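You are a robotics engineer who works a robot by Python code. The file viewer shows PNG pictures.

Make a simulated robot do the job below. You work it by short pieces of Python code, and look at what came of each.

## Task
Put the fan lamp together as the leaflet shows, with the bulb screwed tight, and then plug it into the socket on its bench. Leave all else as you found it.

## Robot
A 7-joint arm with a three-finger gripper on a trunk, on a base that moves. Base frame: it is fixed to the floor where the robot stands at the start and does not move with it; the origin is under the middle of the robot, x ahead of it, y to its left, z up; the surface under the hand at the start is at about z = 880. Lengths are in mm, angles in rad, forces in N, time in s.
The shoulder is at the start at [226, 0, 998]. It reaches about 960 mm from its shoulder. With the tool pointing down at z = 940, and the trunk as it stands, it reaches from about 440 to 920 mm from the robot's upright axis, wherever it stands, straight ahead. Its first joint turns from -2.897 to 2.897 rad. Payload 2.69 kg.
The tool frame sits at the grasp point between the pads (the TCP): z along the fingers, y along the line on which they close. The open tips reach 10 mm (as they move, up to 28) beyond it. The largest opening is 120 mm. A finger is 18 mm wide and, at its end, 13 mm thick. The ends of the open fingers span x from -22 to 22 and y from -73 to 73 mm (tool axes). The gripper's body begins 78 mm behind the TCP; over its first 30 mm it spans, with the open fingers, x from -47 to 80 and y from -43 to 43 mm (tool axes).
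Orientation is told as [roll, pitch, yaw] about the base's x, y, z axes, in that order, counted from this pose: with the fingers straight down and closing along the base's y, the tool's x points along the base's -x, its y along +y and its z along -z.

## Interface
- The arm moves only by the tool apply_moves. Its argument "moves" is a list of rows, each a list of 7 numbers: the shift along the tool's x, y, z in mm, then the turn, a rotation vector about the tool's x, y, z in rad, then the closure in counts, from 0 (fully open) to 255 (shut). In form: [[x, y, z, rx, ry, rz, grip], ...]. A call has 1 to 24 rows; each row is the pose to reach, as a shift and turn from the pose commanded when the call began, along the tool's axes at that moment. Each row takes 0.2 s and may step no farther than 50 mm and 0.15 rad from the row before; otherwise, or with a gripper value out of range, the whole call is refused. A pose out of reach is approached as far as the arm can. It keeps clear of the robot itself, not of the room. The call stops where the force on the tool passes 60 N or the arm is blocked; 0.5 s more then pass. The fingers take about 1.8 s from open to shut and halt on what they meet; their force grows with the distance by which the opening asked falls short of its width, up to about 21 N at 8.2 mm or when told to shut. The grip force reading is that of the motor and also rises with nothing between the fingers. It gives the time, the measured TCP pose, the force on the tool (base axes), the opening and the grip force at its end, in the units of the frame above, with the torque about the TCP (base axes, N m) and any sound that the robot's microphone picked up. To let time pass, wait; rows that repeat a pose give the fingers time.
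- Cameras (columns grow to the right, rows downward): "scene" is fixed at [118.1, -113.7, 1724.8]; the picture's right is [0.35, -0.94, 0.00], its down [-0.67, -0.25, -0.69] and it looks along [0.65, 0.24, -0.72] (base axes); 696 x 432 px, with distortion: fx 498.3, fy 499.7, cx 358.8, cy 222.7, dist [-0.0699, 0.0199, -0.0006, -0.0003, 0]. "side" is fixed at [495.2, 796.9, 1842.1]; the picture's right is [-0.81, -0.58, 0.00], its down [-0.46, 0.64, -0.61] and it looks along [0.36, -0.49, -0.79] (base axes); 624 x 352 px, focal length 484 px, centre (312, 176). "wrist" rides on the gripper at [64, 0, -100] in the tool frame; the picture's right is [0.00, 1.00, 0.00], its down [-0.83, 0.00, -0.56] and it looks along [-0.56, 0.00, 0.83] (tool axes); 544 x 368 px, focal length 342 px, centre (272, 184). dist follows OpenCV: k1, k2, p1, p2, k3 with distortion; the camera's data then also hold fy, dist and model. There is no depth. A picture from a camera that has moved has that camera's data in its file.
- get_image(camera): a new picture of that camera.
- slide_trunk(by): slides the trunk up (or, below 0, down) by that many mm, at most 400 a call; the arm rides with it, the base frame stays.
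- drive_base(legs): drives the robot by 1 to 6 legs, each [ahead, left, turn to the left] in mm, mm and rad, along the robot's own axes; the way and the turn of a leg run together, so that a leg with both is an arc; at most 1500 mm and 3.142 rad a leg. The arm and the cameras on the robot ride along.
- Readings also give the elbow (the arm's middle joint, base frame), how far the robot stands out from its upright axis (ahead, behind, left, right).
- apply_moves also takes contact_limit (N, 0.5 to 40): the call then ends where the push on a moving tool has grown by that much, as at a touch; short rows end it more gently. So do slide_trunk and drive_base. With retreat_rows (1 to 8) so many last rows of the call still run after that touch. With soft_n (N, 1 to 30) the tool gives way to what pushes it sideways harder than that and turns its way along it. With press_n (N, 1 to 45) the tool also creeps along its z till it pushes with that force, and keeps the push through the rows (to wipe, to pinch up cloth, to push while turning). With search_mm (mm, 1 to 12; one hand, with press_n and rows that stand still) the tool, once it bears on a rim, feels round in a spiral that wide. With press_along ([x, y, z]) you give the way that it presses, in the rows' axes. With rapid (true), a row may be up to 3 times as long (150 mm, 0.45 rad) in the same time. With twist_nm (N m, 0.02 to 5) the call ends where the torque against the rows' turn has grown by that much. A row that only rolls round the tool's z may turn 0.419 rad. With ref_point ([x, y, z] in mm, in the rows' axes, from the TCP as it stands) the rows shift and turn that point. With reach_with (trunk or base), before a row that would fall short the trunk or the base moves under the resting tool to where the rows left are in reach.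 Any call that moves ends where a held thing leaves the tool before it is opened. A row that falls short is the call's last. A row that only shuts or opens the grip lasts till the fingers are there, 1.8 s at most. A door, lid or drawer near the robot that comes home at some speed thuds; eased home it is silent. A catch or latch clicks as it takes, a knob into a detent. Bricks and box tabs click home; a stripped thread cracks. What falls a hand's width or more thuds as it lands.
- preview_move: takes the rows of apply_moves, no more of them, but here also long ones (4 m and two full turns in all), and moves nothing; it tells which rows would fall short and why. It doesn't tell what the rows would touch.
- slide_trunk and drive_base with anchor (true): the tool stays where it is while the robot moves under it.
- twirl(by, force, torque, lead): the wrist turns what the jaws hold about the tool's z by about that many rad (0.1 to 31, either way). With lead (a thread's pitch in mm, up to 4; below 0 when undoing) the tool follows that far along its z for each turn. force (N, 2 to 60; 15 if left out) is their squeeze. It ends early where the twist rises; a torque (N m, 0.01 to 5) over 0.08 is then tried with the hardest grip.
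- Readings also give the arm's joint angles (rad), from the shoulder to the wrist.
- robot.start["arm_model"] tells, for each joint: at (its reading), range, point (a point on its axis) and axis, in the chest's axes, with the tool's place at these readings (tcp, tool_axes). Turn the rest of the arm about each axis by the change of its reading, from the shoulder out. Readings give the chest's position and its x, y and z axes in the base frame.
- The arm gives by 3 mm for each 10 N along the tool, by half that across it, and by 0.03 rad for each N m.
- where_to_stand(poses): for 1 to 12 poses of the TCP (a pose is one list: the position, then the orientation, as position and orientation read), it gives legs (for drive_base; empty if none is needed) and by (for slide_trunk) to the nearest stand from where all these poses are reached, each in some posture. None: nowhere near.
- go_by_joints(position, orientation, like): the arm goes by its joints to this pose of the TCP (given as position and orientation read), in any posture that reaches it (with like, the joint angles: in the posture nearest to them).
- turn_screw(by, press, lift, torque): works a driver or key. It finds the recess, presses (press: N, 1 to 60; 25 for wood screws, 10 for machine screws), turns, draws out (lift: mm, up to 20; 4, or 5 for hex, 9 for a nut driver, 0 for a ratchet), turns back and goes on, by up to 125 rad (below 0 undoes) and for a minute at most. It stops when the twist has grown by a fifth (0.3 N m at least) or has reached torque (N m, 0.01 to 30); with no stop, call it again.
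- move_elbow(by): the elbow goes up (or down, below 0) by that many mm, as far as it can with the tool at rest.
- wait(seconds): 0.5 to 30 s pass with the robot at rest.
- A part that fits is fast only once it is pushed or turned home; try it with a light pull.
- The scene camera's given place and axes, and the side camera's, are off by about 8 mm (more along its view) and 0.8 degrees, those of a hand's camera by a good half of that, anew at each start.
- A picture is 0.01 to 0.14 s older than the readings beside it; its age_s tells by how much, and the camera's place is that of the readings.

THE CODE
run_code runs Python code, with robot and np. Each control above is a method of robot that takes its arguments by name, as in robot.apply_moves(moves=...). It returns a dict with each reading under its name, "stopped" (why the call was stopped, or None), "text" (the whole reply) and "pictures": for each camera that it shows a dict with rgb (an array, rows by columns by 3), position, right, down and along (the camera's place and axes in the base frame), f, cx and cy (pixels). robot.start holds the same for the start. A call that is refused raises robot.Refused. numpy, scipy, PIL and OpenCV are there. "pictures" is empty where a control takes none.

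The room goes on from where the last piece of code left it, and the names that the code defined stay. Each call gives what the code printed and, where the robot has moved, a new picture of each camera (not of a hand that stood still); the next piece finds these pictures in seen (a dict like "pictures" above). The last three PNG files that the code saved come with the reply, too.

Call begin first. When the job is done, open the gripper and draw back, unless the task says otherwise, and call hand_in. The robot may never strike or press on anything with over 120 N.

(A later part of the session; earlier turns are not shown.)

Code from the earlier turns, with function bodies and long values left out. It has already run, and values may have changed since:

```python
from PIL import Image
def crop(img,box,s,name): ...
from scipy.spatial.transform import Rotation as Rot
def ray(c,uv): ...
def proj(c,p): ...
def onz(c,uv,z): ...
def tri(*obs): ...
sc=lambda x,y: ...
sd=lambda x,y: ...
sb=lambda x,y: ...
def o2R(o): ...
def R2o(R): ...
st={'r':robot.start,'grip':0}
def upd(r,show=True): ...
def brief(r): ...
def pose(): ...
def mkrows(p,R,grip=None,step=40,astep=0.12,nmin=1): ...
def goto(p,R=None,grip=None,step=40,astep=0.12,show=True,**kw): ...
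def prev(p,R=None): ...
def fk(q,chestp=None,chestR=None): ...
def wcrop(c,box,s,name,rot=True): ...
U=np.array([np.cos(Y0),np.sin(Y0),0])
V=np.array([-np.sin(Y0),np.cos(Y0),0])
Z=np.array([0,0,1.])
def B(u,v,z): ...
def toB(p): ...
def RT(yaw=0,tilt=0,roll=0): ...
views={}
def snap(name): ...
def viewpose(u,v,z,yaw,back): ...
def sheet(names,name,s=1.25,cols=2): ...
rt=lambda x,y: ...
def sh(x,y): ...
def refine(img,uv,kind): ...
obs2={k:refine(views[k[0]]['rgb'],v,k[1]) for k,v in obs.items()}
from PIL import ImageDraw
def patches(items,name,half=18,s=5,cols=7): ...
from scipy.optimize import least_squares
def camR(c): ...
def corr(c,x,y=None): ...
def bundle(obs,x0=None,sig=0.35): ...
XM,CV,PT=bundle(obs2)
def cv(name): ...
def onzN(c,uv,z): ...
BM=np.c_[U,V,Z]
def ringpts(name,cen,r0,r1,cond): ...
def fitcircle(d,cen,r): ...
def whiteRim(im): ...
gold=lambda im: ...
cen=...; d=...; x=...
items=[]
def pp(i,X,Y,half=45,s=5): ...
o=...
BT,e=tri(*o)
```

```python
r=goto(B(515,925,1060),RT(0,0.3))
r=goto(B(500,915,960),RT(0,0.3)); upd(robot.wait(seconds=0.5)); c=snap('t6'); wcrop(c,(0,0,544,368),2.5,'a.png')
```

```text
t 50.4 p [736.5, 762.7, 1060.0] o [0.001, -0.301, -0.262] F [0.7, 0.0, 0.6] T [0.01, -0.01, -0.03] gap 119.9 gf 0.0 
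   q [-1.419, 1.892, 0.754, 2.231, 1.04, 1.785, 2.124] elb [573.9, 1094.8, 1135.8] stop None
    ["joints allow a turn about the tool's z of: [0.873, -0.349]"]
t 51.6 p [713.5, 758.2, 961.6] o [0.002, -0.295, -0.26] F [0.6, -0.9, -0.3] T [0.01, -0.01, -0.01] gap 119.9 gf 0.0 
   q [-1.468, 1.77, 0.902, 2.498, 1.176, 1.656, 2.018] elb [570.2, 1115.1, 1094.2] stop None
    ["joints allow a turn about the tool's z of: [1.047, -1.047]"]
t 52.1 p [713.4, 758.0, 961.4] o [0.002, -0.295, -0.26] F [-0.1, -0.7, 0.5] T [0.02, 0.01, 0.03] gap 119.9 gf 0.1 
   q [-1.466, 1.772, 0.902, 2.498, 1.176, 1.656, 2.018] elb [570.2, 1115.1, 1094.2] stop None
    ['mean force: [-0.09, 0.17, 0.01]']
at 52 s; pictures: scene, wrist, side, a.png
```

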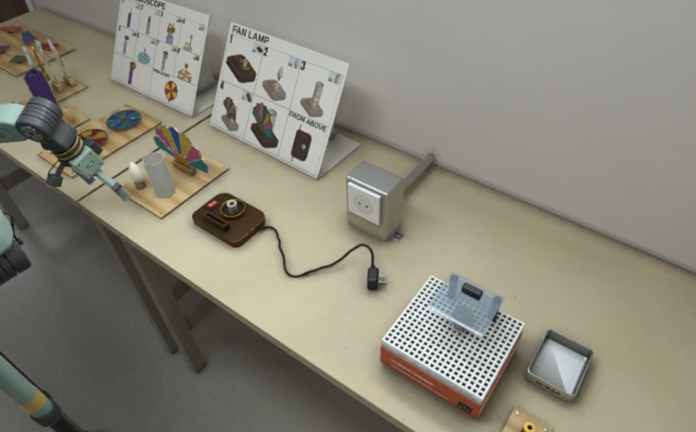

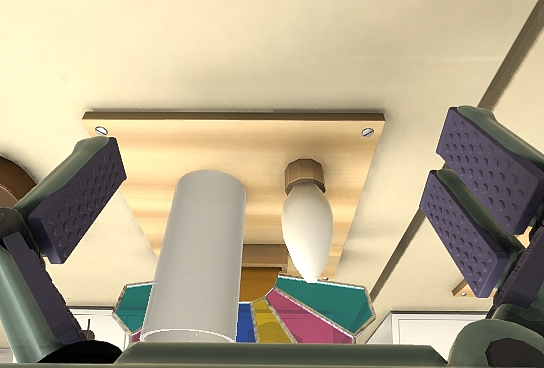

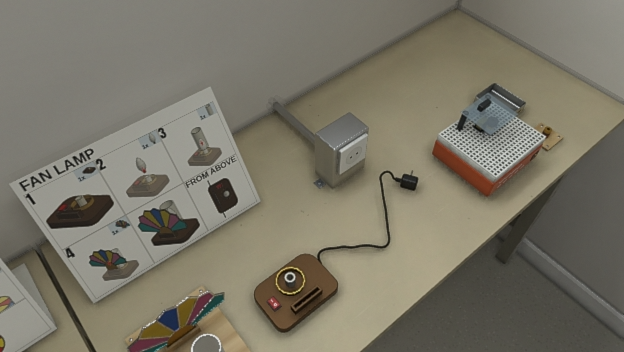

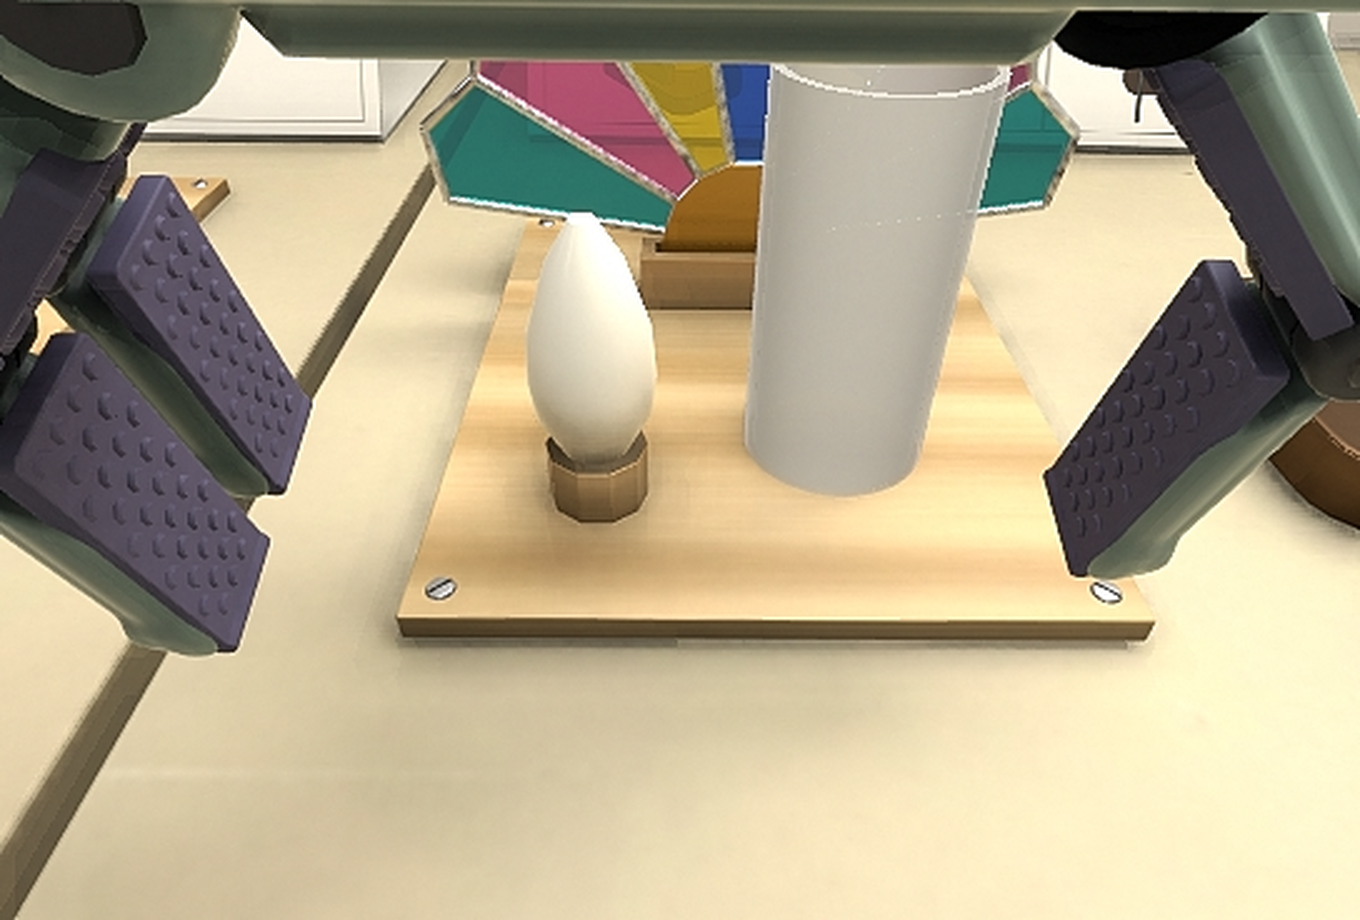

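```python
im=views['t6']['rgb']
obs2[('t6','FL')]=refine(im,(367.5,132),'FL'); obs2[('t6','FR')]=np.array([101.0,130.9])
print(obs2[('t6','FL')])
XM,CV,PT=bundle(obs2)
def onplane(c,uv,p0,n):
    o,d=ray(c,uv); return o+d*((p0-o)@n)/(d@n)
c=cv('t6')
rt=lambda x,y:(543.5-x/2.5,367.5-y/2.5)
for n,xy in dict(tip=(580,215),wL=(526,365),wR=(656,365),neckL=(555,440),neckR=(640,440),colL=(546,445),colR=(647,445),colbotL=(552,495),colbotR=(647,495)).items():
    print(n,toB(onplane(c,rt(*xy),B(576.8,935.5,0),U)))
r=goto(B(520,925,1060),RT(0,0.3),show=False)
r=goto(B(576.8,935.5,1050),RT(1.7,0))
for g in (100,150,190,220):
    r=upd(robot.apply_moves(moves=[[0,0,0,0,0,0,g]]*2),False); print(g,r['finger_gap'],r['grasp_force']); snap('g%d'%g)
r=upd(robot.apply_moves(moves=[[0,0,0,0,0,0,140]]*2)); st['grip']=140
sheet(['g100','g150','g190','g220'],'a.png')
```

```text
[367.23 132.1 ]
rms px 0.13255942168663645 mount [-0.83  2.02 -6.29] [-0.1  -4.42 -6.34] sd [0.47 1.46 1.88] [1.88 1.7  1.8 ]
BL [751.88 969.95 888.87] [0.98 1.25 2.96]
BR [753.53 809.66 886.66] [0.46 0.46 2.23]
FL [540.93 970.99 886.37] [0.58 0.5  2.08]
FR [541.2  809.01 887.07] [0.37 0.34 2.16]
H [641.97 655.06 926.59] [0.31 0.31 2.27]
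O [620.18 710.34 909.13] [0.29 0.3  2.22]
view corr rms [0.11 0.08 0.1  1.09 1.08 0.73]
tip [576.8  935.3  966.48]
wL [576.8  951.04 927.81]
wR [576.8  919.17 928.16]
neckL [576.8  945.87 904.54]
neckR [576.8  923.56 904.79]
colL [576.8  948.39 902.84]
colR [576.8  921.75 903.14]
colbotL [576.8  948.32 885.19]
colbotR [576.8  922.02 885.5 ]
t 56.6 p [797.0, 756.6, 1051.2] o [0.004, 0.005, 1.45] F [-0.1, -0.6, -0.1] T [-0.02, 0.03, 0.03] gap 119.9 gf 0.0 
   q [-1.271, 2.047, 1.079, 1.899, 0.937, 1.82, 0.607] elb [612.9, 1049.4, 1179.8] stop None
    ["joints allow a turn about the tool's z of: [2.443, 0.0]"]
100 73.3 0.0
150 49.2 0.1
190 31.4 0.0
220 16.0 0.1
t 62.4 p [796.5, 756.4, 1051.5] o [0.004, 0.005, 1.45] F [0.3, 0.1, -0.9] T [0.0, 0.0, -0.02] gap 54.2 gf 0.1 
   q [-1.271, 2.047, 1.079, 1.899, 0.935, 1.82, 0.607] elb [612.9, 1049.4, 1179.8] stop None
    ['mean force: [-0.18, -0.3, -0.09]', "joints allow a turn about the tool's z of: [2.443, 0.0]"]
at 62 s; pictures: scene, wrist, side, a.png
```

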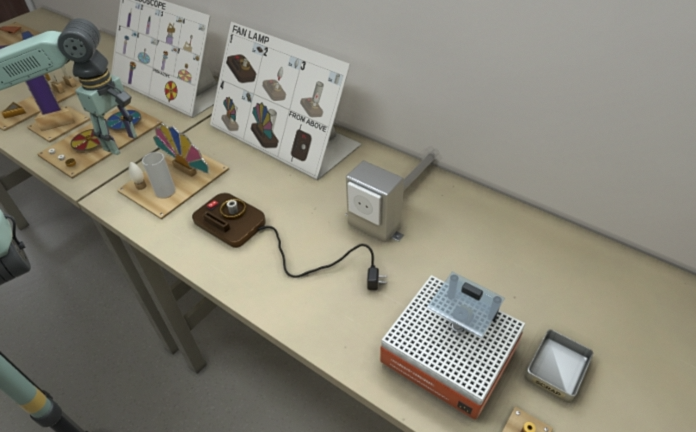

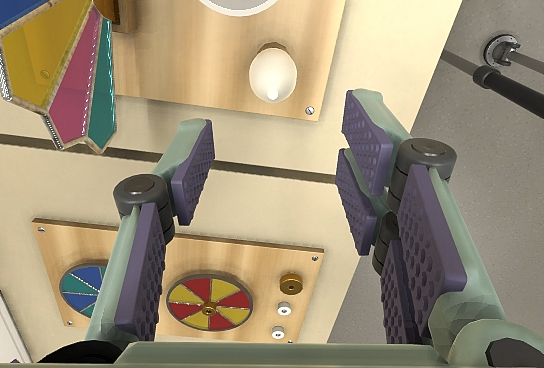

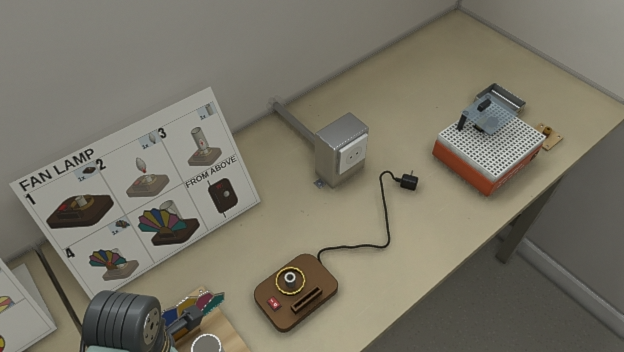

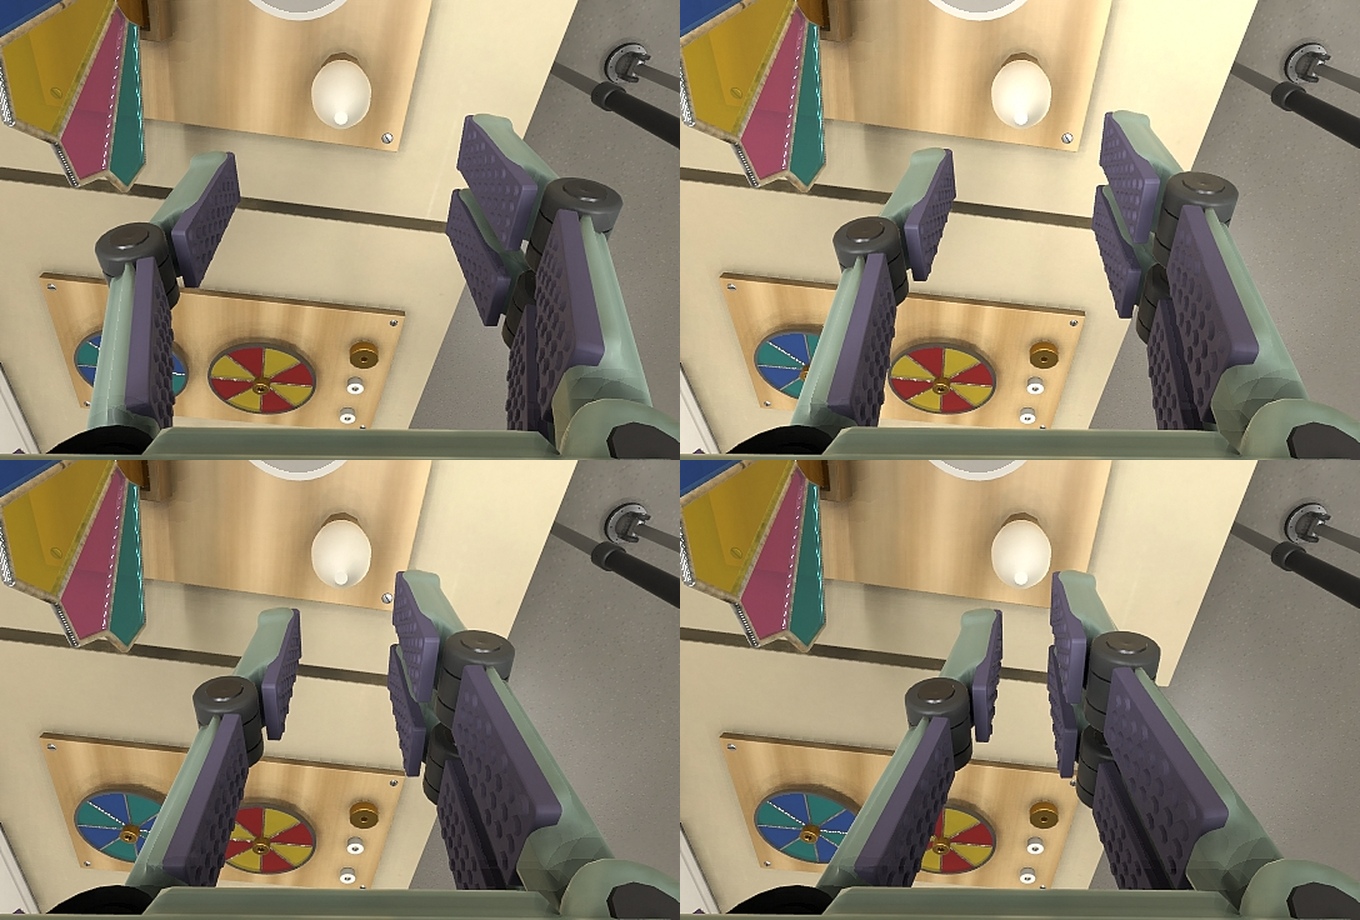

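```python
# camera in the tool frame, averaged over the views
ps=[];Rs=[]
for n in ['b2','b3','b4','b5','b6','t2','t3','t4','t5','t6','g100','s0']:
    c=corr(views[n],XM); p,R=c['tp'],c['tR']; ps.append(R.T@(c['position']-p)); Rs.append(R.T@camR(c))
cp=np.mean(ps,0); cR=Rot.from_matrix(Rs).mean().as_matrix()
TC=dict(position=cp,right=cR[:,0],down=cR[:,1],along=cR[:,2],f=341.5,cx=272.,cy=184.)
print(cp,cR.T*100)
ex=np.array([1.,0,0]);ey=np.array([0,1.,0]);ez=np.array([0,0,1.])
for n,xy,x in [('thumb tip',(298,610),8.5),('thumb base',(277,739),8.5),('f1 tip',(397,573),21.5),('f1 base',(418,702),21.5),('f2 base',(408,776),-4.5)]:
    print(n,onplane(TC,sh(*xy),ex*x,ex))
print(toB(pose()[0]))
BT,e=tri(*[(cv(n),uv) for n,(c_,uv) in zip(['t2','t3','t4','t5','s0'],o)],(cv('t6'),rt(580,216)),(cv('g100'),sh(341,119))); print(toB(BT),e)
```

```text
[  66.27   -0.92 -105.59] [[  0.68 100.     0.73]
 [-83.08   0.97 -55.65]
 [-55.65  -0.23  83.08]]
thumb tip [  8.5  -15.72  28.98]
thumb base [  8.5  -14.11 -37.78]
f1 tip [21.5  16.61 28.94]
f1 base [ 21.5   13.05 -42.37]
f2 base [ -4.5   14.62 -35.06]
[ 576.21  935.17 1051.5 ]
[577.08 935.32 965.68] [0.4, 0.2, 0.2, 0.4, 1.0, 0.4, 0.2]
at 62 s; pictures: none, as the robot has not moved
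```

```python
def perr(p,R):
    p0,Rc=pose(); return toB(np.array(p)-p0), Rot.from_matrix(R@Rc.T).as_rotvec()
def fine(p,R,n=3,tol=0.35,atol=0.005,**kw):
    for i in range(n):
        e,a=perr(p,R)
        if np.linalg.norm(e)<tol and np.linalg.norm(a)<atol: break
        r=goto(p,R,show=False,**kw)
        if r['stopped']: brief(r); break
    e,a=perr(p,R); print('at',toB(pose()[0]),'err',e,a*1000,'F',st['r']['force'])
Rb=RT(1.7,0)
fine(B(577,935.4,1000),Rb) if not goto(B(577,935.4,1000),Rb,show=False)['stopped'] else None
r=goto(B(577,935.4,938),Rb,contact_limit=4)
fine(B(577,935.4,938),Rb)
```

```text
at [577.1  935.71 999.6 ] err [-0.1  -0.31  0.4 ] [2.5 3.7 2. ] F [0.1, -0.1, 0.1]
t 67.3 p [795.9, 756.4, 939.0] o [0.0, -0.007, 1.44] F [0.8, 0.8, 0.8] T [0.03, -0.03, 0.03] gap 54.2 gf 0.0 
   q [-1.286, 1.918, 1.251, 2.112, 1.112, 1.656, 0.55] elb [623.5, 1068.8, 1129.9] stop None
    ["joints allow a turn about the tool's z of: [2.443, -0.524]"]
at [576.56 934.64 937.2 ] err [0.44 0.76 0.8 ] [ 1.25  1.85 -0.  ] F [0.2, -0.4, -0.2]
at 69 s; pictures: scene, wrist, side
```

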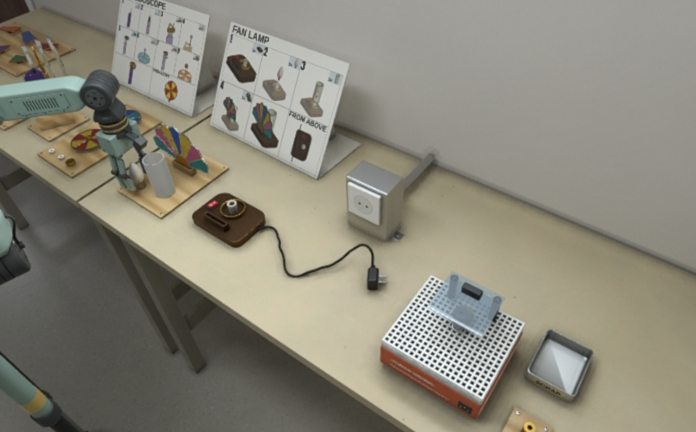

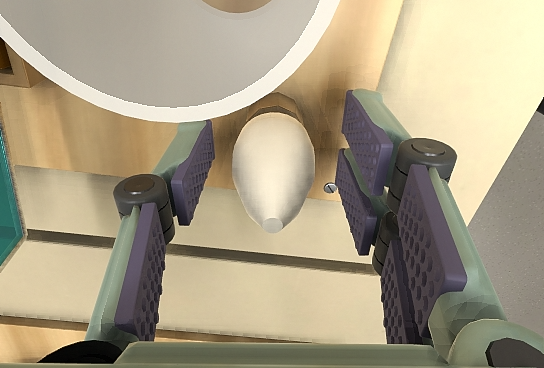

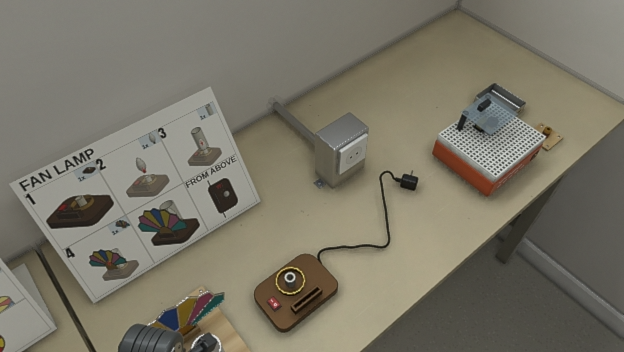

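```python
c=snap('pre_bulb'); 
print('tip in tool',onplane(TC,(272.5,225.5),ez*(pose()[0][2]-965.7),ez))
def grip(g,n=2,show=True):
    st['grip']=g; return upd(robot.apply_moves(moves=[[0,0,0,0,0,0,g]]*n),show)
grip(180); grip(192); grip(205,3)
c=snap('grip_bulb')
wcrop(views['pre_bulb'],(190,70,370,260),4,'a.png',False); wcrop(c,(190,70,370,260),4,'b.png',False)
```

```text
tip in tool [ -0.13  -0.88 -28.5 ]
t 69.8 p [796.7, 755.8, 937.1] o [-0.003, -0.002, 1.449] F [0.1, 0.6, 0.7] T [-0.02, -0.05, -0.02] gap 35.3 gf 0.1 
   q [-1.288, 1.913, 1.253, 2.114, 1.119, 1.648, 0.545] elb [624.6, 1069.6, 1127.0] stop None
    ['mean force: [-0.16, -0.09, -0.05]', "joints allow a turn about the tool's z of: [2.443, -0.698]"]
t 70.6 p [796.8, 755.8, 937.2] o [-0.003, -0.002, 1.449] F [0.9, 0.6, 0.0] T [-0.02, -0.02, 0.03] gap 30.5 gf 0.3 
   q [-1.288, 1.913, 1.253, 2.114, 1.119, 1.648, 0.545] elb [624.6, 1069.6, 1127.0] stop None
    ['mean force: [0.19, 0.19, 0.07]', "joints allow a turn about the tool's z of: [2.443, -0.698]"]
t 71.6 p [796.8, 755.8, 937.2] o [-0.003, -0.002, 1.449] F [0.8, -0.3, 0.2] T [0.02, -0.04, 0.0] gap 30.5 gf 12.0 
   q [-1.288, 1.913, 1.253, 2.114, 1.119, 1.648, 0.545] elb [624.6, 1069.6, 1127.0] stop None
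    ['mean force: [0.2, -0.45, 0.36]', "joints allow a turn about the tool's z of: [2.443, -0.698]"]
at 72 s; pictures: scene, wrist, side, a.png, b.png
```

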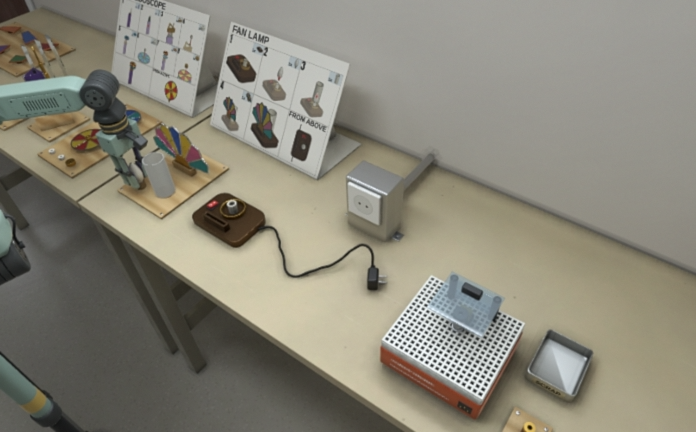

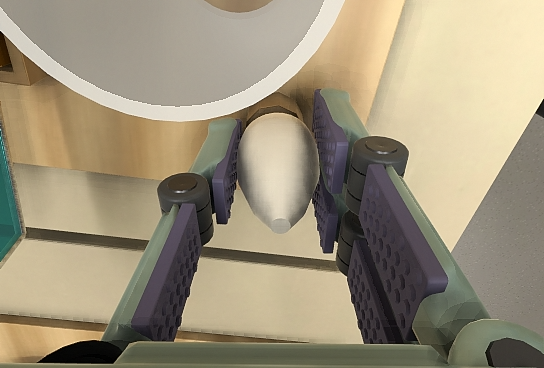

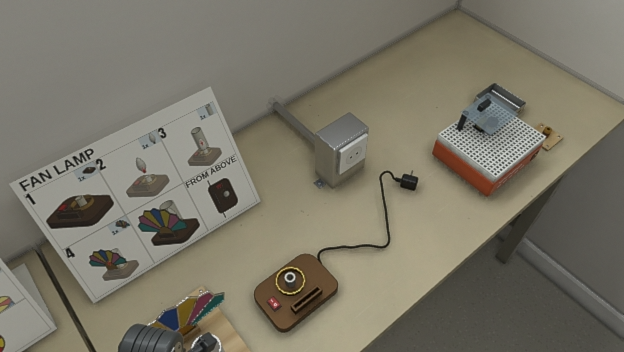

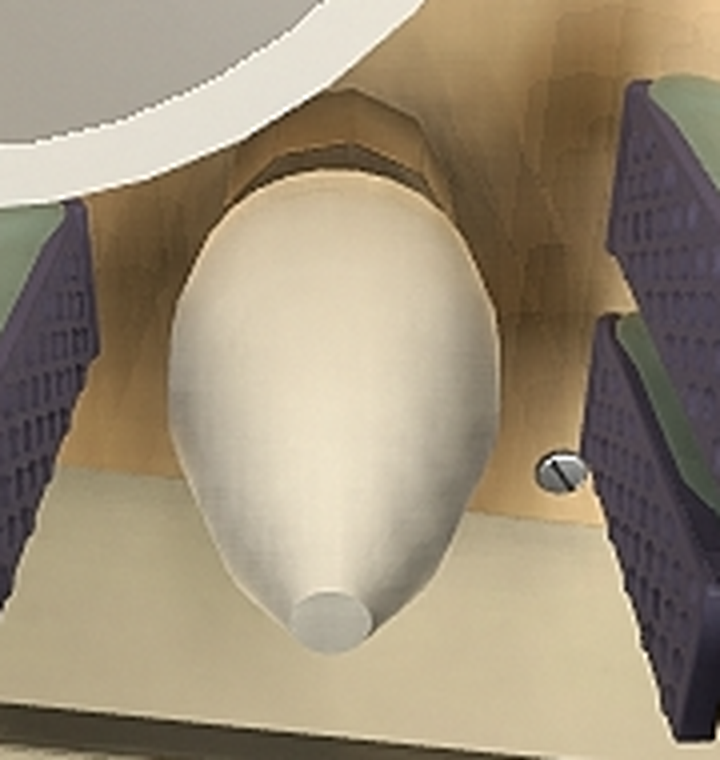

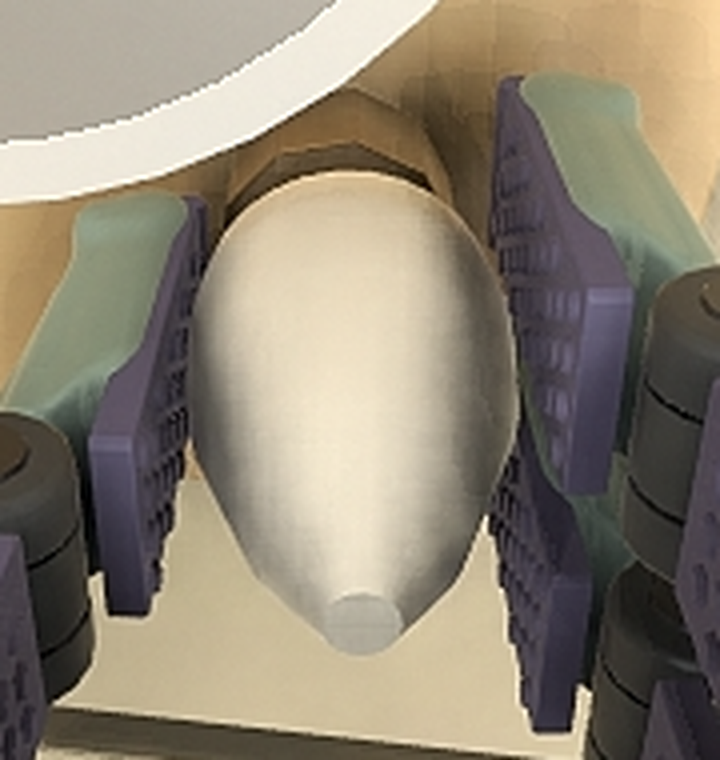

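```python
p,R=pose()
r=goto(p+[0,0,25],R,contact_limit=5)
if not r['stopped']:
    r=goto(p+[0,0,125],R)
    c=snap('bulb_up'); wcrop(c,(190,70,370,260),4,'a.png',False)
    s=robot.get_image(camera='scene')['pictures']['scene']; uv=proj(s,pose()[0]).astype(int); crop(s['rgb'],(uv[0]-50,uv[1]-50,uv[0]+50,uv[1]+60),7,'b.png')
```

```text
t 73.2 p [797.2, 755.2, 960.2] o [-0.005, 0.0, 1.449] F [0.4, 0.0, -1.1] T [-0.01, 0.01, -0.02] gap 30.5 gf 13.0 
   q [-1.288, 1.937, 1.21, 2.079, 1.077, 1.682, 0.555] elb [617.8, 1069.0, 1136.4] stop None
    ["joints allow a turn about the tool's z of: [2.443, -0.524]"]
t 74.4 p [796.3, 758.6, 1064.3] o [0.0, -0.005, 1.445] F [-0.8, -0.7, 0.4] T [0.03, 0.01, -0.01] gap 30.5 gf 12.4 
   q [-1.262, 2.054, 1.056, 1.876, 0.934, 1.854, 0.607] elb [610.7, 1044.5, 1175.8] stop None
    ["joints allow a turn about the tool's z of: [2.443, 0.0]"]
at 74 s; pictures: scene, wrist, side, a.png, b.png
```

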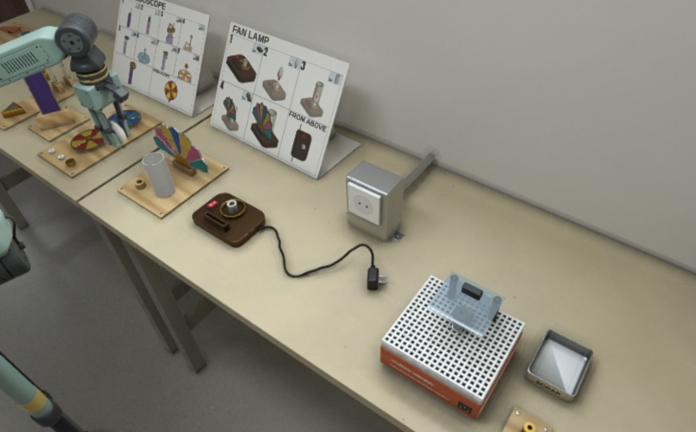

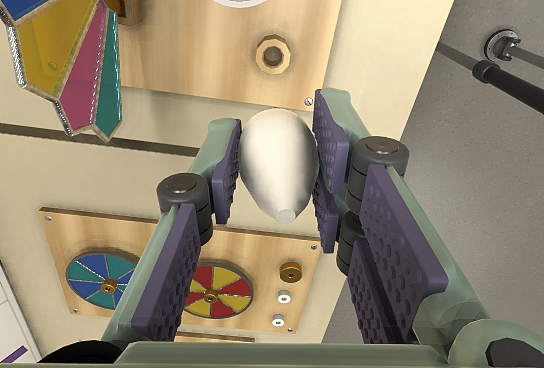

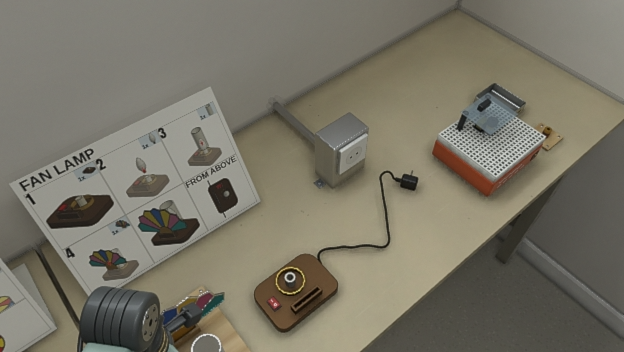

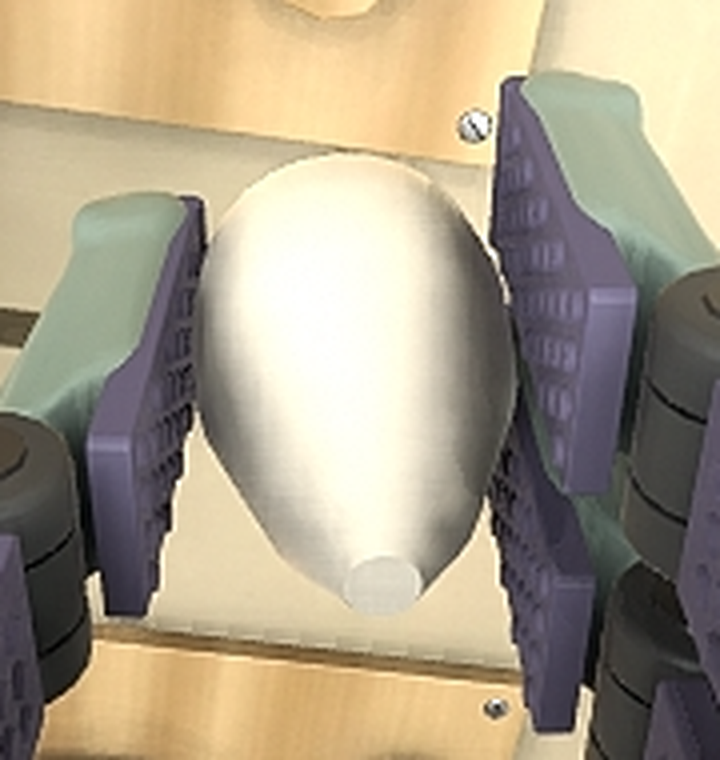

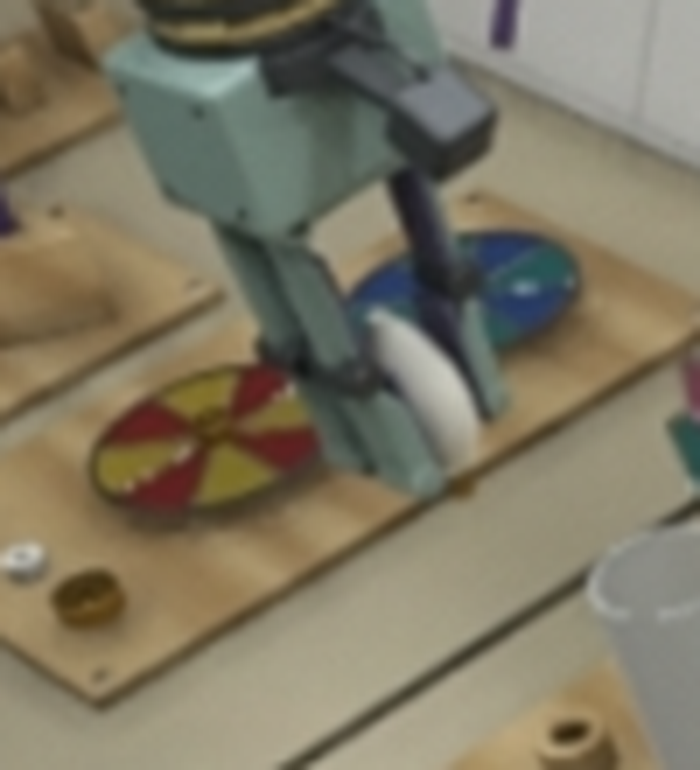

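```python
from scipy.ndimage import map_coordinates, gaussian_filter
from scipy.spatial import ConvexHull
# profile: s measured down from the tip
Sg=np.array([0,8,16,24,31,38,45,52,58,63.]); Rg=np.array([3,8,11.8,14.3,15.4,15.8,15.2,13.3,10.5,7.])
th=np.linspace(0,2*np.pi,48,endpoint=False)
def projN(c,Pn):
    q=Pn-c['position']; z=q@c['along']; return np.c_[c['f']*(q@c['right'])/z+c['cx'],c['f']*(q@c['down'])/z+c['cy']]
def bulbpts(tip,ax,Rr):
    ax=ax/np.linalg.norm(ax); a=np.cross(ax,[0.3,0.9,0.1]);a/=np.linalg.norm(a);b=np.cross(ax,a)
    ring=np.outer(np.cos(th),a)+np.outer(np.sin(th),b)
    return np.concatenate([tip+ax*s+ring*r for s,r in zip(Sg,Rr)])
def sdist(c,Pn,pts):
    h=ConvexHull(projN(c,Pn)); return (pts@h.equations[:,:2].T+h.equations[:,2]).max(1)
def edges(c,img,Pn,w=3.0,n=90):
    uv=projN(c,Pn); h=ConvexHull(uv); poly=uv[h.vertices]; poly=np.r_[poly,poly[:1]]
    L=np.r_[0,np.cumsum(np.linalg.norm(np.diff(poly,axis=0),axis=1))]; t=np.linspace(0,L[-1],n,endpoint=False)
    q=np.c_[np.interp(t,L,poly[:,0]),np.interp(t,L,poly[:,1])]; tg=np.roll(q,-1,0)-np.roll(q,1,0); nn=np.c_[tg[:,1],-tg[:,0]]; nn/=np.linalg.norm(nn,axis=1)[:,None]
    im=gaussian_filter(img.astype(float),(0.5,0.5,0)); ss=np.arange(-w,w+.01,.1); out=[]
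    for a,b in zip(q,nn):
        l=a+np.outer(ss,b); v=np.stack([map_coordinates(im[...,k],[l[:,1],l[:,0]],order=3,prefilter=False) for k in range(3)],1)
        g=np.linalg.norm(np.gradient(v,axis=0),axis=1); i=g.argmax()
        if 0<i<len(ss)-1 and g[i]>1.0: out.append(l[i])
    return np.array(out)
def overlay(c,img,Pn,pts,box,s):
    im=Image.fromarray(img).crop(box).resize(((box[2]-box[0])*s,(box[3]-box[1])*s),Image.BICUBIC); d=ImageDraw.Draw(im)
    f=lambda q:[(float((a-box[0]+.5)*s),float((b-box[1]+.5)*s)) for a,b in q]
    uv=projN(c,Pn); poly=uv[ConvexHull(uv).vertices]; d.line(f(np.r_[poly,poly[:1]]),fill=(255,0,0))
    for x,y in f(pts): d.ellipse((x-1,y-1,x+1,y+1),fill=(0,160,255))
    return im
c6=cv('t6'); tip0=B(577,935.3,965.7); tipT=np.array([-0.13,-0.88,-28.5])
for it in range(2):
    e6=edges(c6,c6['rgb'],bulbpts(tip0,-Z,Rg),2.5); ep=edges(TC,views['pre_bulb']['rgb'],bulbpts(tipT,ez,Rg),3)
    R00=Rg.copy()
    s=least_squares(lambda x:np.r_[sdist(c6,bulbpts(tip0+V*x[10],-Z,x[:10]),e6),sdist(TC,bulbpts(x[11:14],ez,x[:10]),ep),(x[:10]-R00)*0.5,np.diff(x[:10],3)*0.5,(x[11:14]-tipT)*0.3],np.r_[Rg,0,tipT],loss='soft_l1',f_scale=0.4,diff_step=1e-3)
    Rg=s.x[:10]; tip0=tip0+V*s.x[10]; tipT=s.x[11:14]; print(s.x)
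def fitbulb(img,tipuv,x0):
    x=np.array(x0,float)
    for it in range(3):
        e=edges(TC,img,bulbpts(x[:3],np.r_[x[3:5],1],Rg),4 if it==0 else 2)
        s=least_squares(lambda x:np.r_[sdist(TC,bulbpts(x[:3],np.r_[x[3:5],1],Rg),e),3*(proj(TC,x[:3])-tipuv)],x,loss='soft_l1',f_scale=0.4,x_scale=[1,1,1,.02,.02]); x=s.x
    ax=np.r_[x[3:5],1];ax/=np.linalg.norm(ax)
    print('tip',x[:3],'axis',x[3:5]*1000,'wide',x[:3]+ax*38,'foot',x[:3]+ax*79)
    return x,overlay(TC,img,bulbpts(x[:3],ax,Rg),e,(220,95,340,245),4)
tp=lambda X,Y:np.array([190+X/4-.5,70+Y/4-.5])
x0_,i0=fitbulb(views['pre_bulb']['rgb'],tp(332,622),[0,-.9,-28.5,0,0])
x1_,i1=fitbulb(views['grip_bulb']['rgb'],tp(364,624),[0,1.4,-28.5,0,0])
x2_,i2=fitbulb(views['bulb_up']['rgb'],tp(384,585),[0.5,2.9,-25,0,-0.05])
o_=Image.new('RGB',(1440,600)); [o_.paste(i,(480*k,0)) for k,i in enumerate([i0,i1,i2])]; o_.save('a.png')
overlay(c6,c6['rgb'],bulbpts(tip0,-Z,Rg),e6,(260,150,360,295),5).save('b.png')
```

```text
[  3.07   8.02  11.17  13.71  15.28  15.82  15.46  13.79  11.23   7.97  -0.36   1.08  -0.93 -29.65]
[  3.08   8.    11.19  13.71  15.25  15.79  15.41  13.83  11.28   8.14   0.02   1.27  -0.92 -29.82]
tip [  1.14  -0.97 -29.73] axis [2.13 2.44] wide [ 1.22 -0.88  8.27] foot [ 1.3  -0.78 49.27]
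tip [  1.17   1.41 -29.86] axis [  2.33 -18.33] wide [1.26 0.72 8.14] foot [ 1.35 -0.03 49.13]
tip [  1.     3.   -25.25] axis [  4.54 -60.72] wide [ 1.17  0.69 12.68] foot [ 1.36 -1.79 53.6 ]
at 74 s; pictures: a.png, b.png
```

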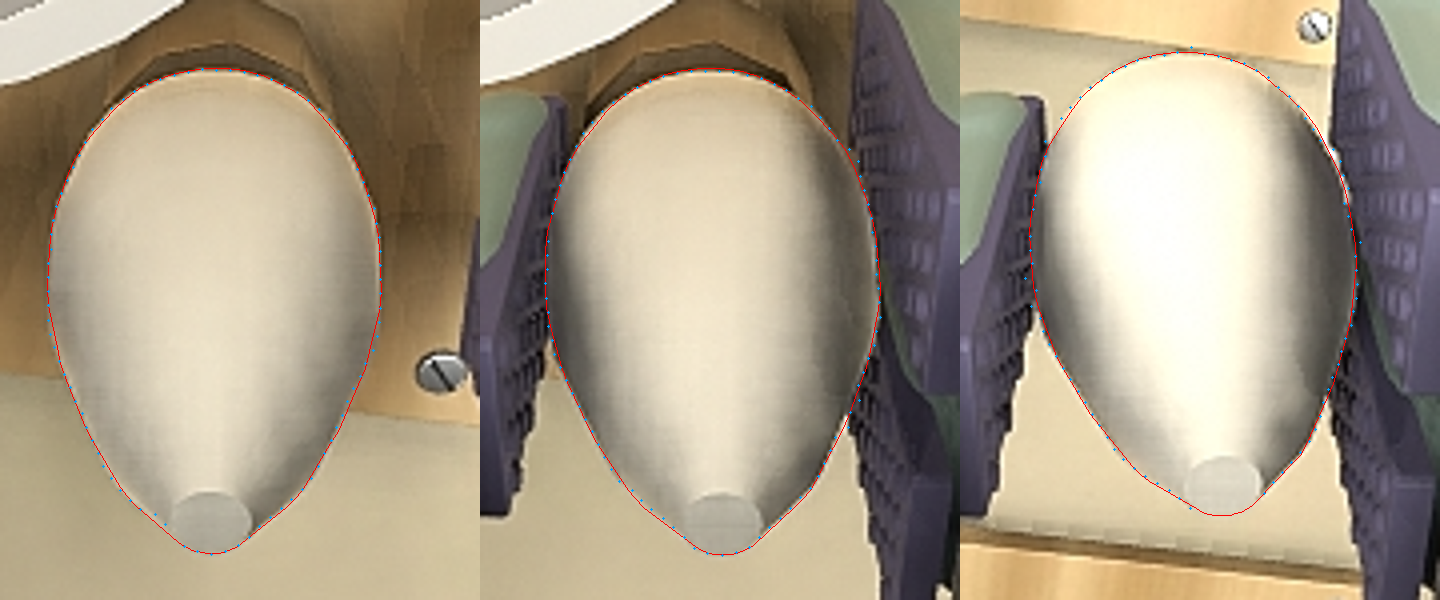

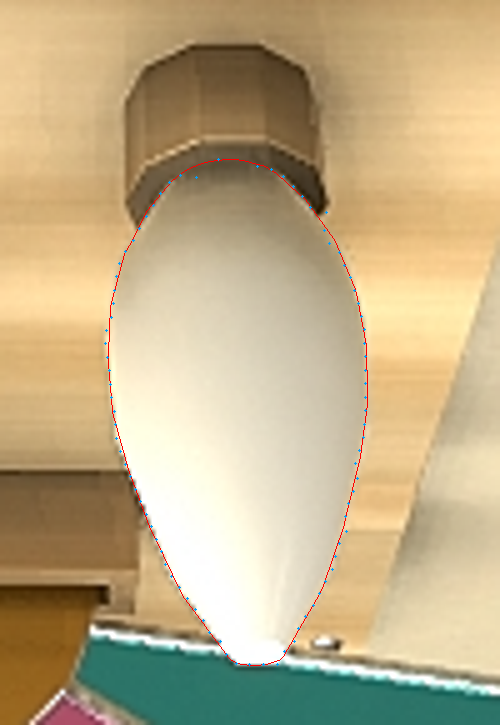

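```python
def tipfind(img,uv0):
    # centre of the small flat tip disc, by its edge
    uv=np.array(uv0,float); im=gaussian_filter(img.astype(float),(0.5,0.5,0))
    for it in range(3):
        pts=[]
        for a in np.linspace(0,2*np.pi,32,endpoint=False):
            ss=np.arange(0.65,1.35,0.02); l=uv+np.outer(ss,[9.8*np.cos(a),7.7*np.sin(a)])
            v=np.stack([map_coordinates(im[...,k],[l[:,1],l[:,0]],order=3,prefilter=False) for k in range(3)],1)
            pts.append(l[np.linalg.norm(np.gradient(v,axis=0),axis=1).argmax()])
        pts=np.array(pts)
        s=least_squares(lambda x:(np.hypot((pts[:,0]-x[0])/9.8,(pts[:,1]-x[1])/7.7)-x[2])*9,[*uv,1],loss='cauchy',f_scale=0.3); uv=s.x[:2]
    return uv
def checkbulb(name='a.png'):
    global xb,tipuv
    c=snap('bulb_now'); tipuv=tipfind(c['rgb'],tipuv); xb,i=fitbulb(c['rgb'],tipuv,xb); print('tipuv',tipuv); i.save(name); return xb
xb=x2_; tipuv=tp(384,585); print(tipuv,tipfind(views['bulb_up']['rgb'],tipuv))
upd(robot.wait(seconds=3)); checkbulb()
```

```text
[285.5  215.75] [285.4  216.02]
t 77.4 p [796.4, 758.6, 1064.0] o [0.0, -0.005, 1.445] F [-1.1, 0.5, -0.2] T [0.0, -0.01, -0.02] gap 30.5 gf 12.4 
   q [-1.262, 2.054, 1.056, 1.876, 0.935, 1.854, 0.607] elb [610.7, 1044.5, 1175.8] stop None
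    ['mean force: [0.0, 0.09, -0.18]']
tip [  0.87   2.96 -25.19] axis [  6.18 -59.63] wide [ 1.11  0.7  12.74] foot [ 1.36 -1.74 53.66]
tipuv [285.28 216.06]
at 77 s; pictures: scene, wrist, side, a.png
```

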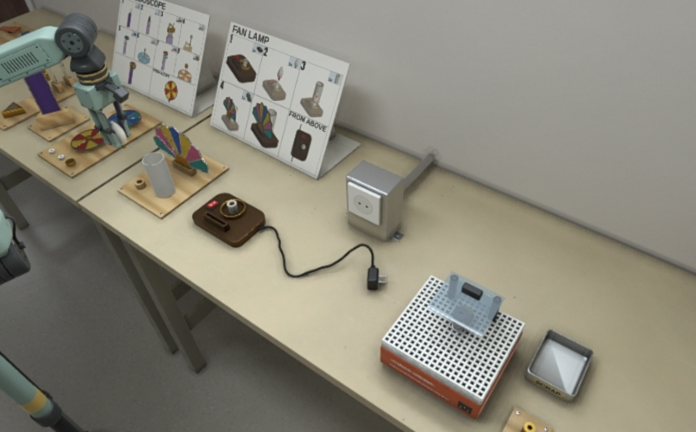

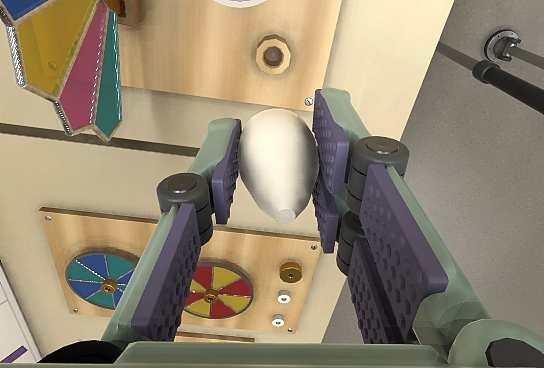

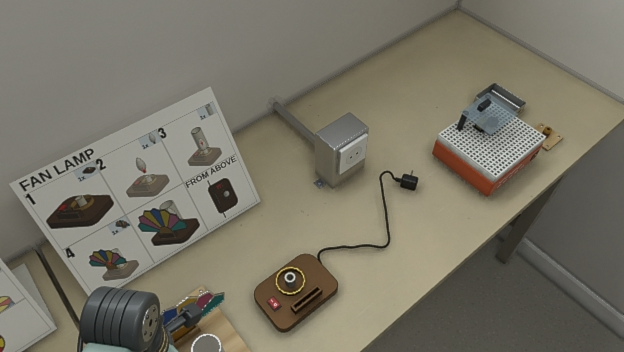

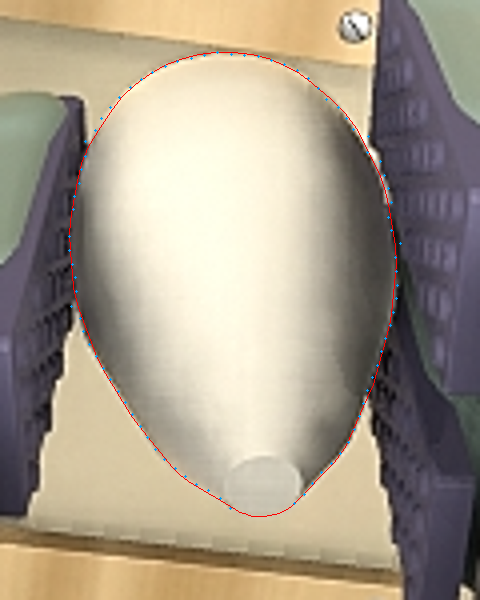

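```python
def bulbgeo(x):
    ax=np.r_[x[3:5],1];ax/=np.linalg.norm(ax); tip=x[:3]+np.array([-1.5,0,1.7]); return tip+ax*79,ax
def align(ax):
    v=np.cross(ax,ez); s=np.linalg.norm(v); return Rot.from_rotvec(v/s*np.arcsin(s)).as_matrix() if s>1e-9 else np.eye(3)
H=toB(PT['H']); print(H)
def bulbpose(yaw,h,x=None,du=0,dv=0):
    foot,ax=bulbgeo(xb if x is None else x); R=RT(yaw)@align(ax); return B(H[0]+du,H[1]+dv,H[2]+h)-R@foot,R
r=goto(B(585,935,1080),RT(1.7),step=25,show=False)
r=goto(B(590,750,1080),RT(1.7),step=30,show=False)
r=goto(*bulbpose(1.7,70),step=25,show=False)
checkbulb()
r=goto(*bulbpose(1.7,12),step=15)
fine(*bulbpose(1.7,12),n=1)
def look(pt,name='b.png',hw=30,s=10):
    ims=[]
    for cam in ('scene','side'):
        c=robot.get_image(camera=cam)['pictures'][cam]; uv=proj(c,pt).round().astype(int)
        ims.append(Image.fromarray(c['rgb']).crop((uv[0]-hw,uv[1]-hw,uv[0]+hw,uv[1]+hw)).resize((2*hw*s,2*hw*s),Image.BICUBIC))
    o=Image.new('RGB',(4*hw*s,2*hw*s)); o.paste(ims[0],(0,0)); o.paste(ims[1],(2*hw*s,0)); o.save(name)
look(PT['H']+[0,0,10])
c=snap('over'); wcrop(c,(190,40,370,260),4,'c.png',False)
```

```text
[641.97 655.06 926.59]
tip [  0.99   2.95 -25.33] axis [  7.38 -59.18] wide [ 1.27  0.71 12.61] foot [ 1.58 -1.71 53.53]
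tipuv [285.3  216.07]
t 82.7 p [789.6, 468.5, 992.5] o [0.067, -0.004, 1.439] F [0.1, 0.1, -1.2] T [0.0, -0.02, 0.02] gap 30.5 gf 12.5 
   q [-0.398, 1.965, 1.354, 1.578, 1.1, 1.784, 0.176] elb [752.3, 810.9, 1144.9] stop None
    ["joints allow a turn about the tool's z of: [2.793, -3.142]"]
at [645.08 654.13 995.2 ] err [-1.53  0.79 -1.37] [-1.6   0.32  3.78] F [0.2, 0.6, 0.0]
at 83 s; pictures: scene, wrist, side, a.png, b.png, c.png
```

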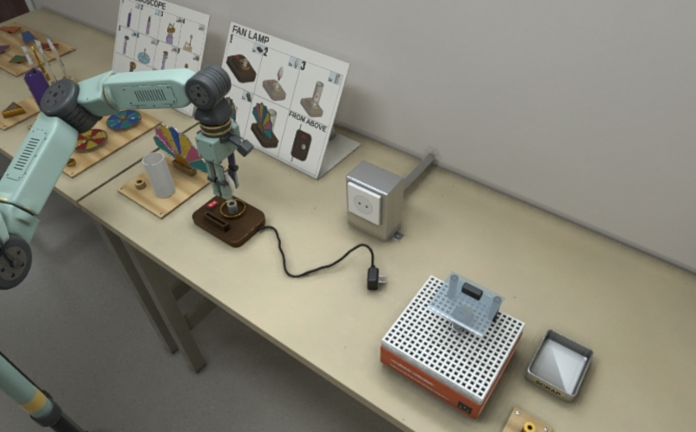

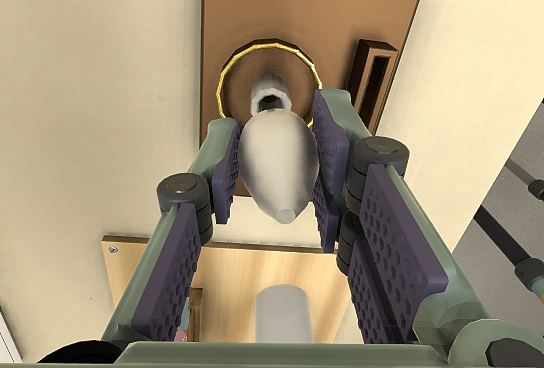

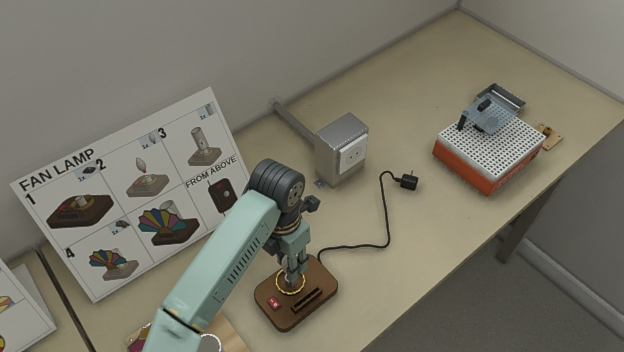

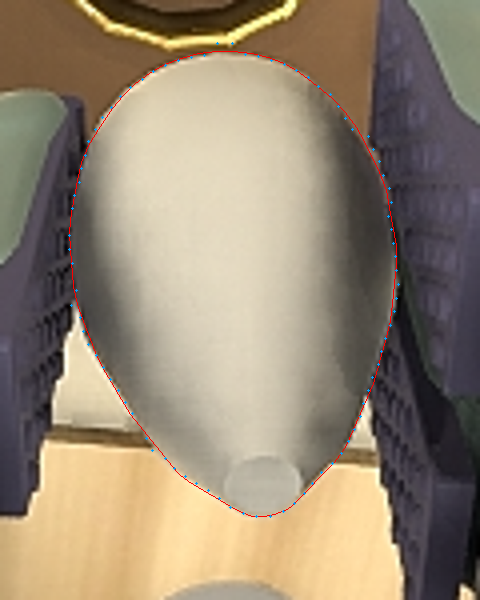

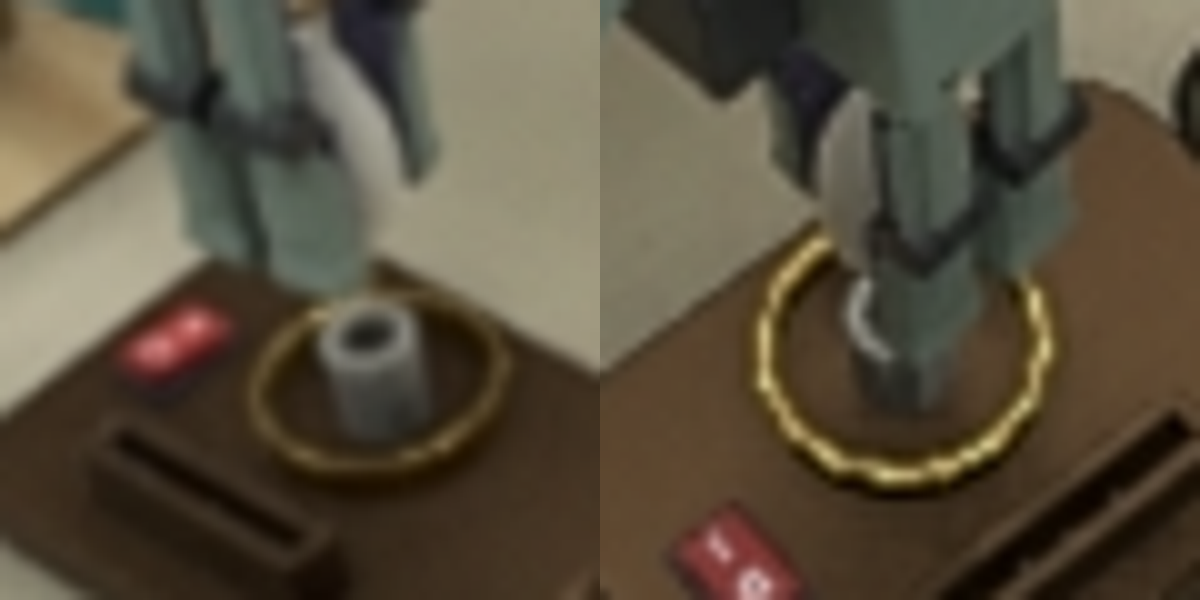

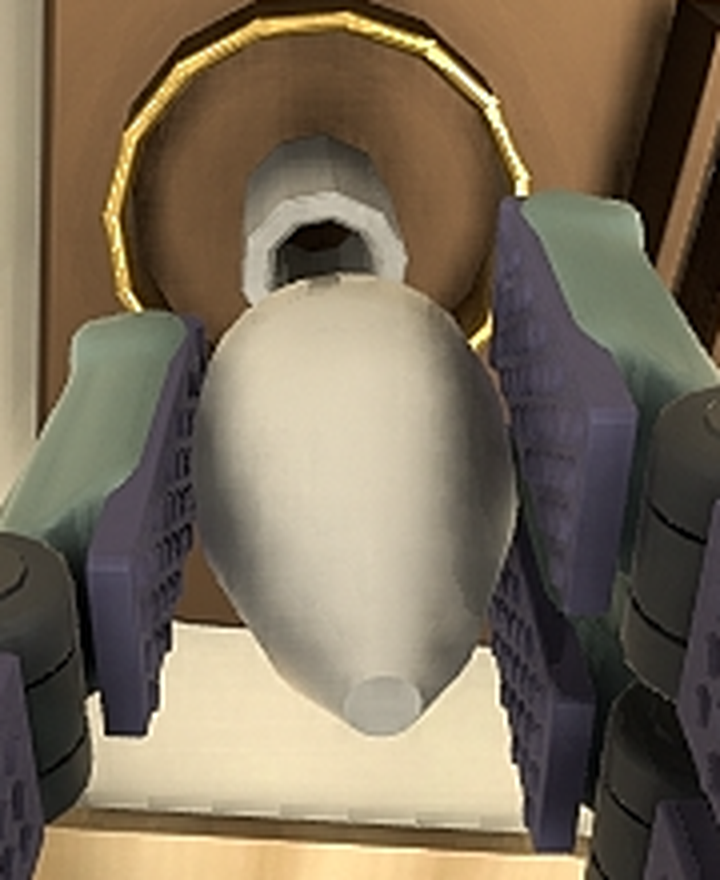

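```python
def circ(cen,ax,r,n=40):
    ax=np.array(ax,float)/np.linalg.norm(ax); a=np.cross(ax,[0.3,0.9,0.1]);a/=np.linalg.norm(a);b=np.cross(ax,a); t=np.linspace(0,2*np.pi,n)
    return np.array(cen)+r*(np.outer(np.cos(t),a)+np.outer(np.sin(t),b))
def draw(img,box,s,curves,name):
    im=Image.fromarray(img).crop(box).resize(((box[2]-box[0])*s,(box[3]-box[1])*s),Image.BICUBIC); d=ImageDraw.Draw(im)
    for uv,col in curves: d.line([(float((a-box[0]+.5)*s),float((b-box[1]+.5)*s)) for a,b in uv],fill=col)
    im.save(name)
c=cv('over'); ax=np.r_[xb[3:5],1];ax/=np.linalg.norm(ax)
draw(c['rgb'],(210,35,335,140),9,[(projN(c,circ(PT['H'],Z,11)),'red'),(projN(c,circ(PT['H'],Z,7)),'red'),(projN(c,circ(B(641.9,655,912.3),Z,29)),'red'),(projN(TC,circ(xb[:3]+ax*79,ax,6)),'cyan'),(projN(TC,circ(xb[:3]+ax*63,ax,6)),'blue')],'a.png')
draw(views['bulb_up']['rgb'],(235,90,315,140),12,[],'b.png')
```

```text
at 83 s; pictures: a.png, b.png
```

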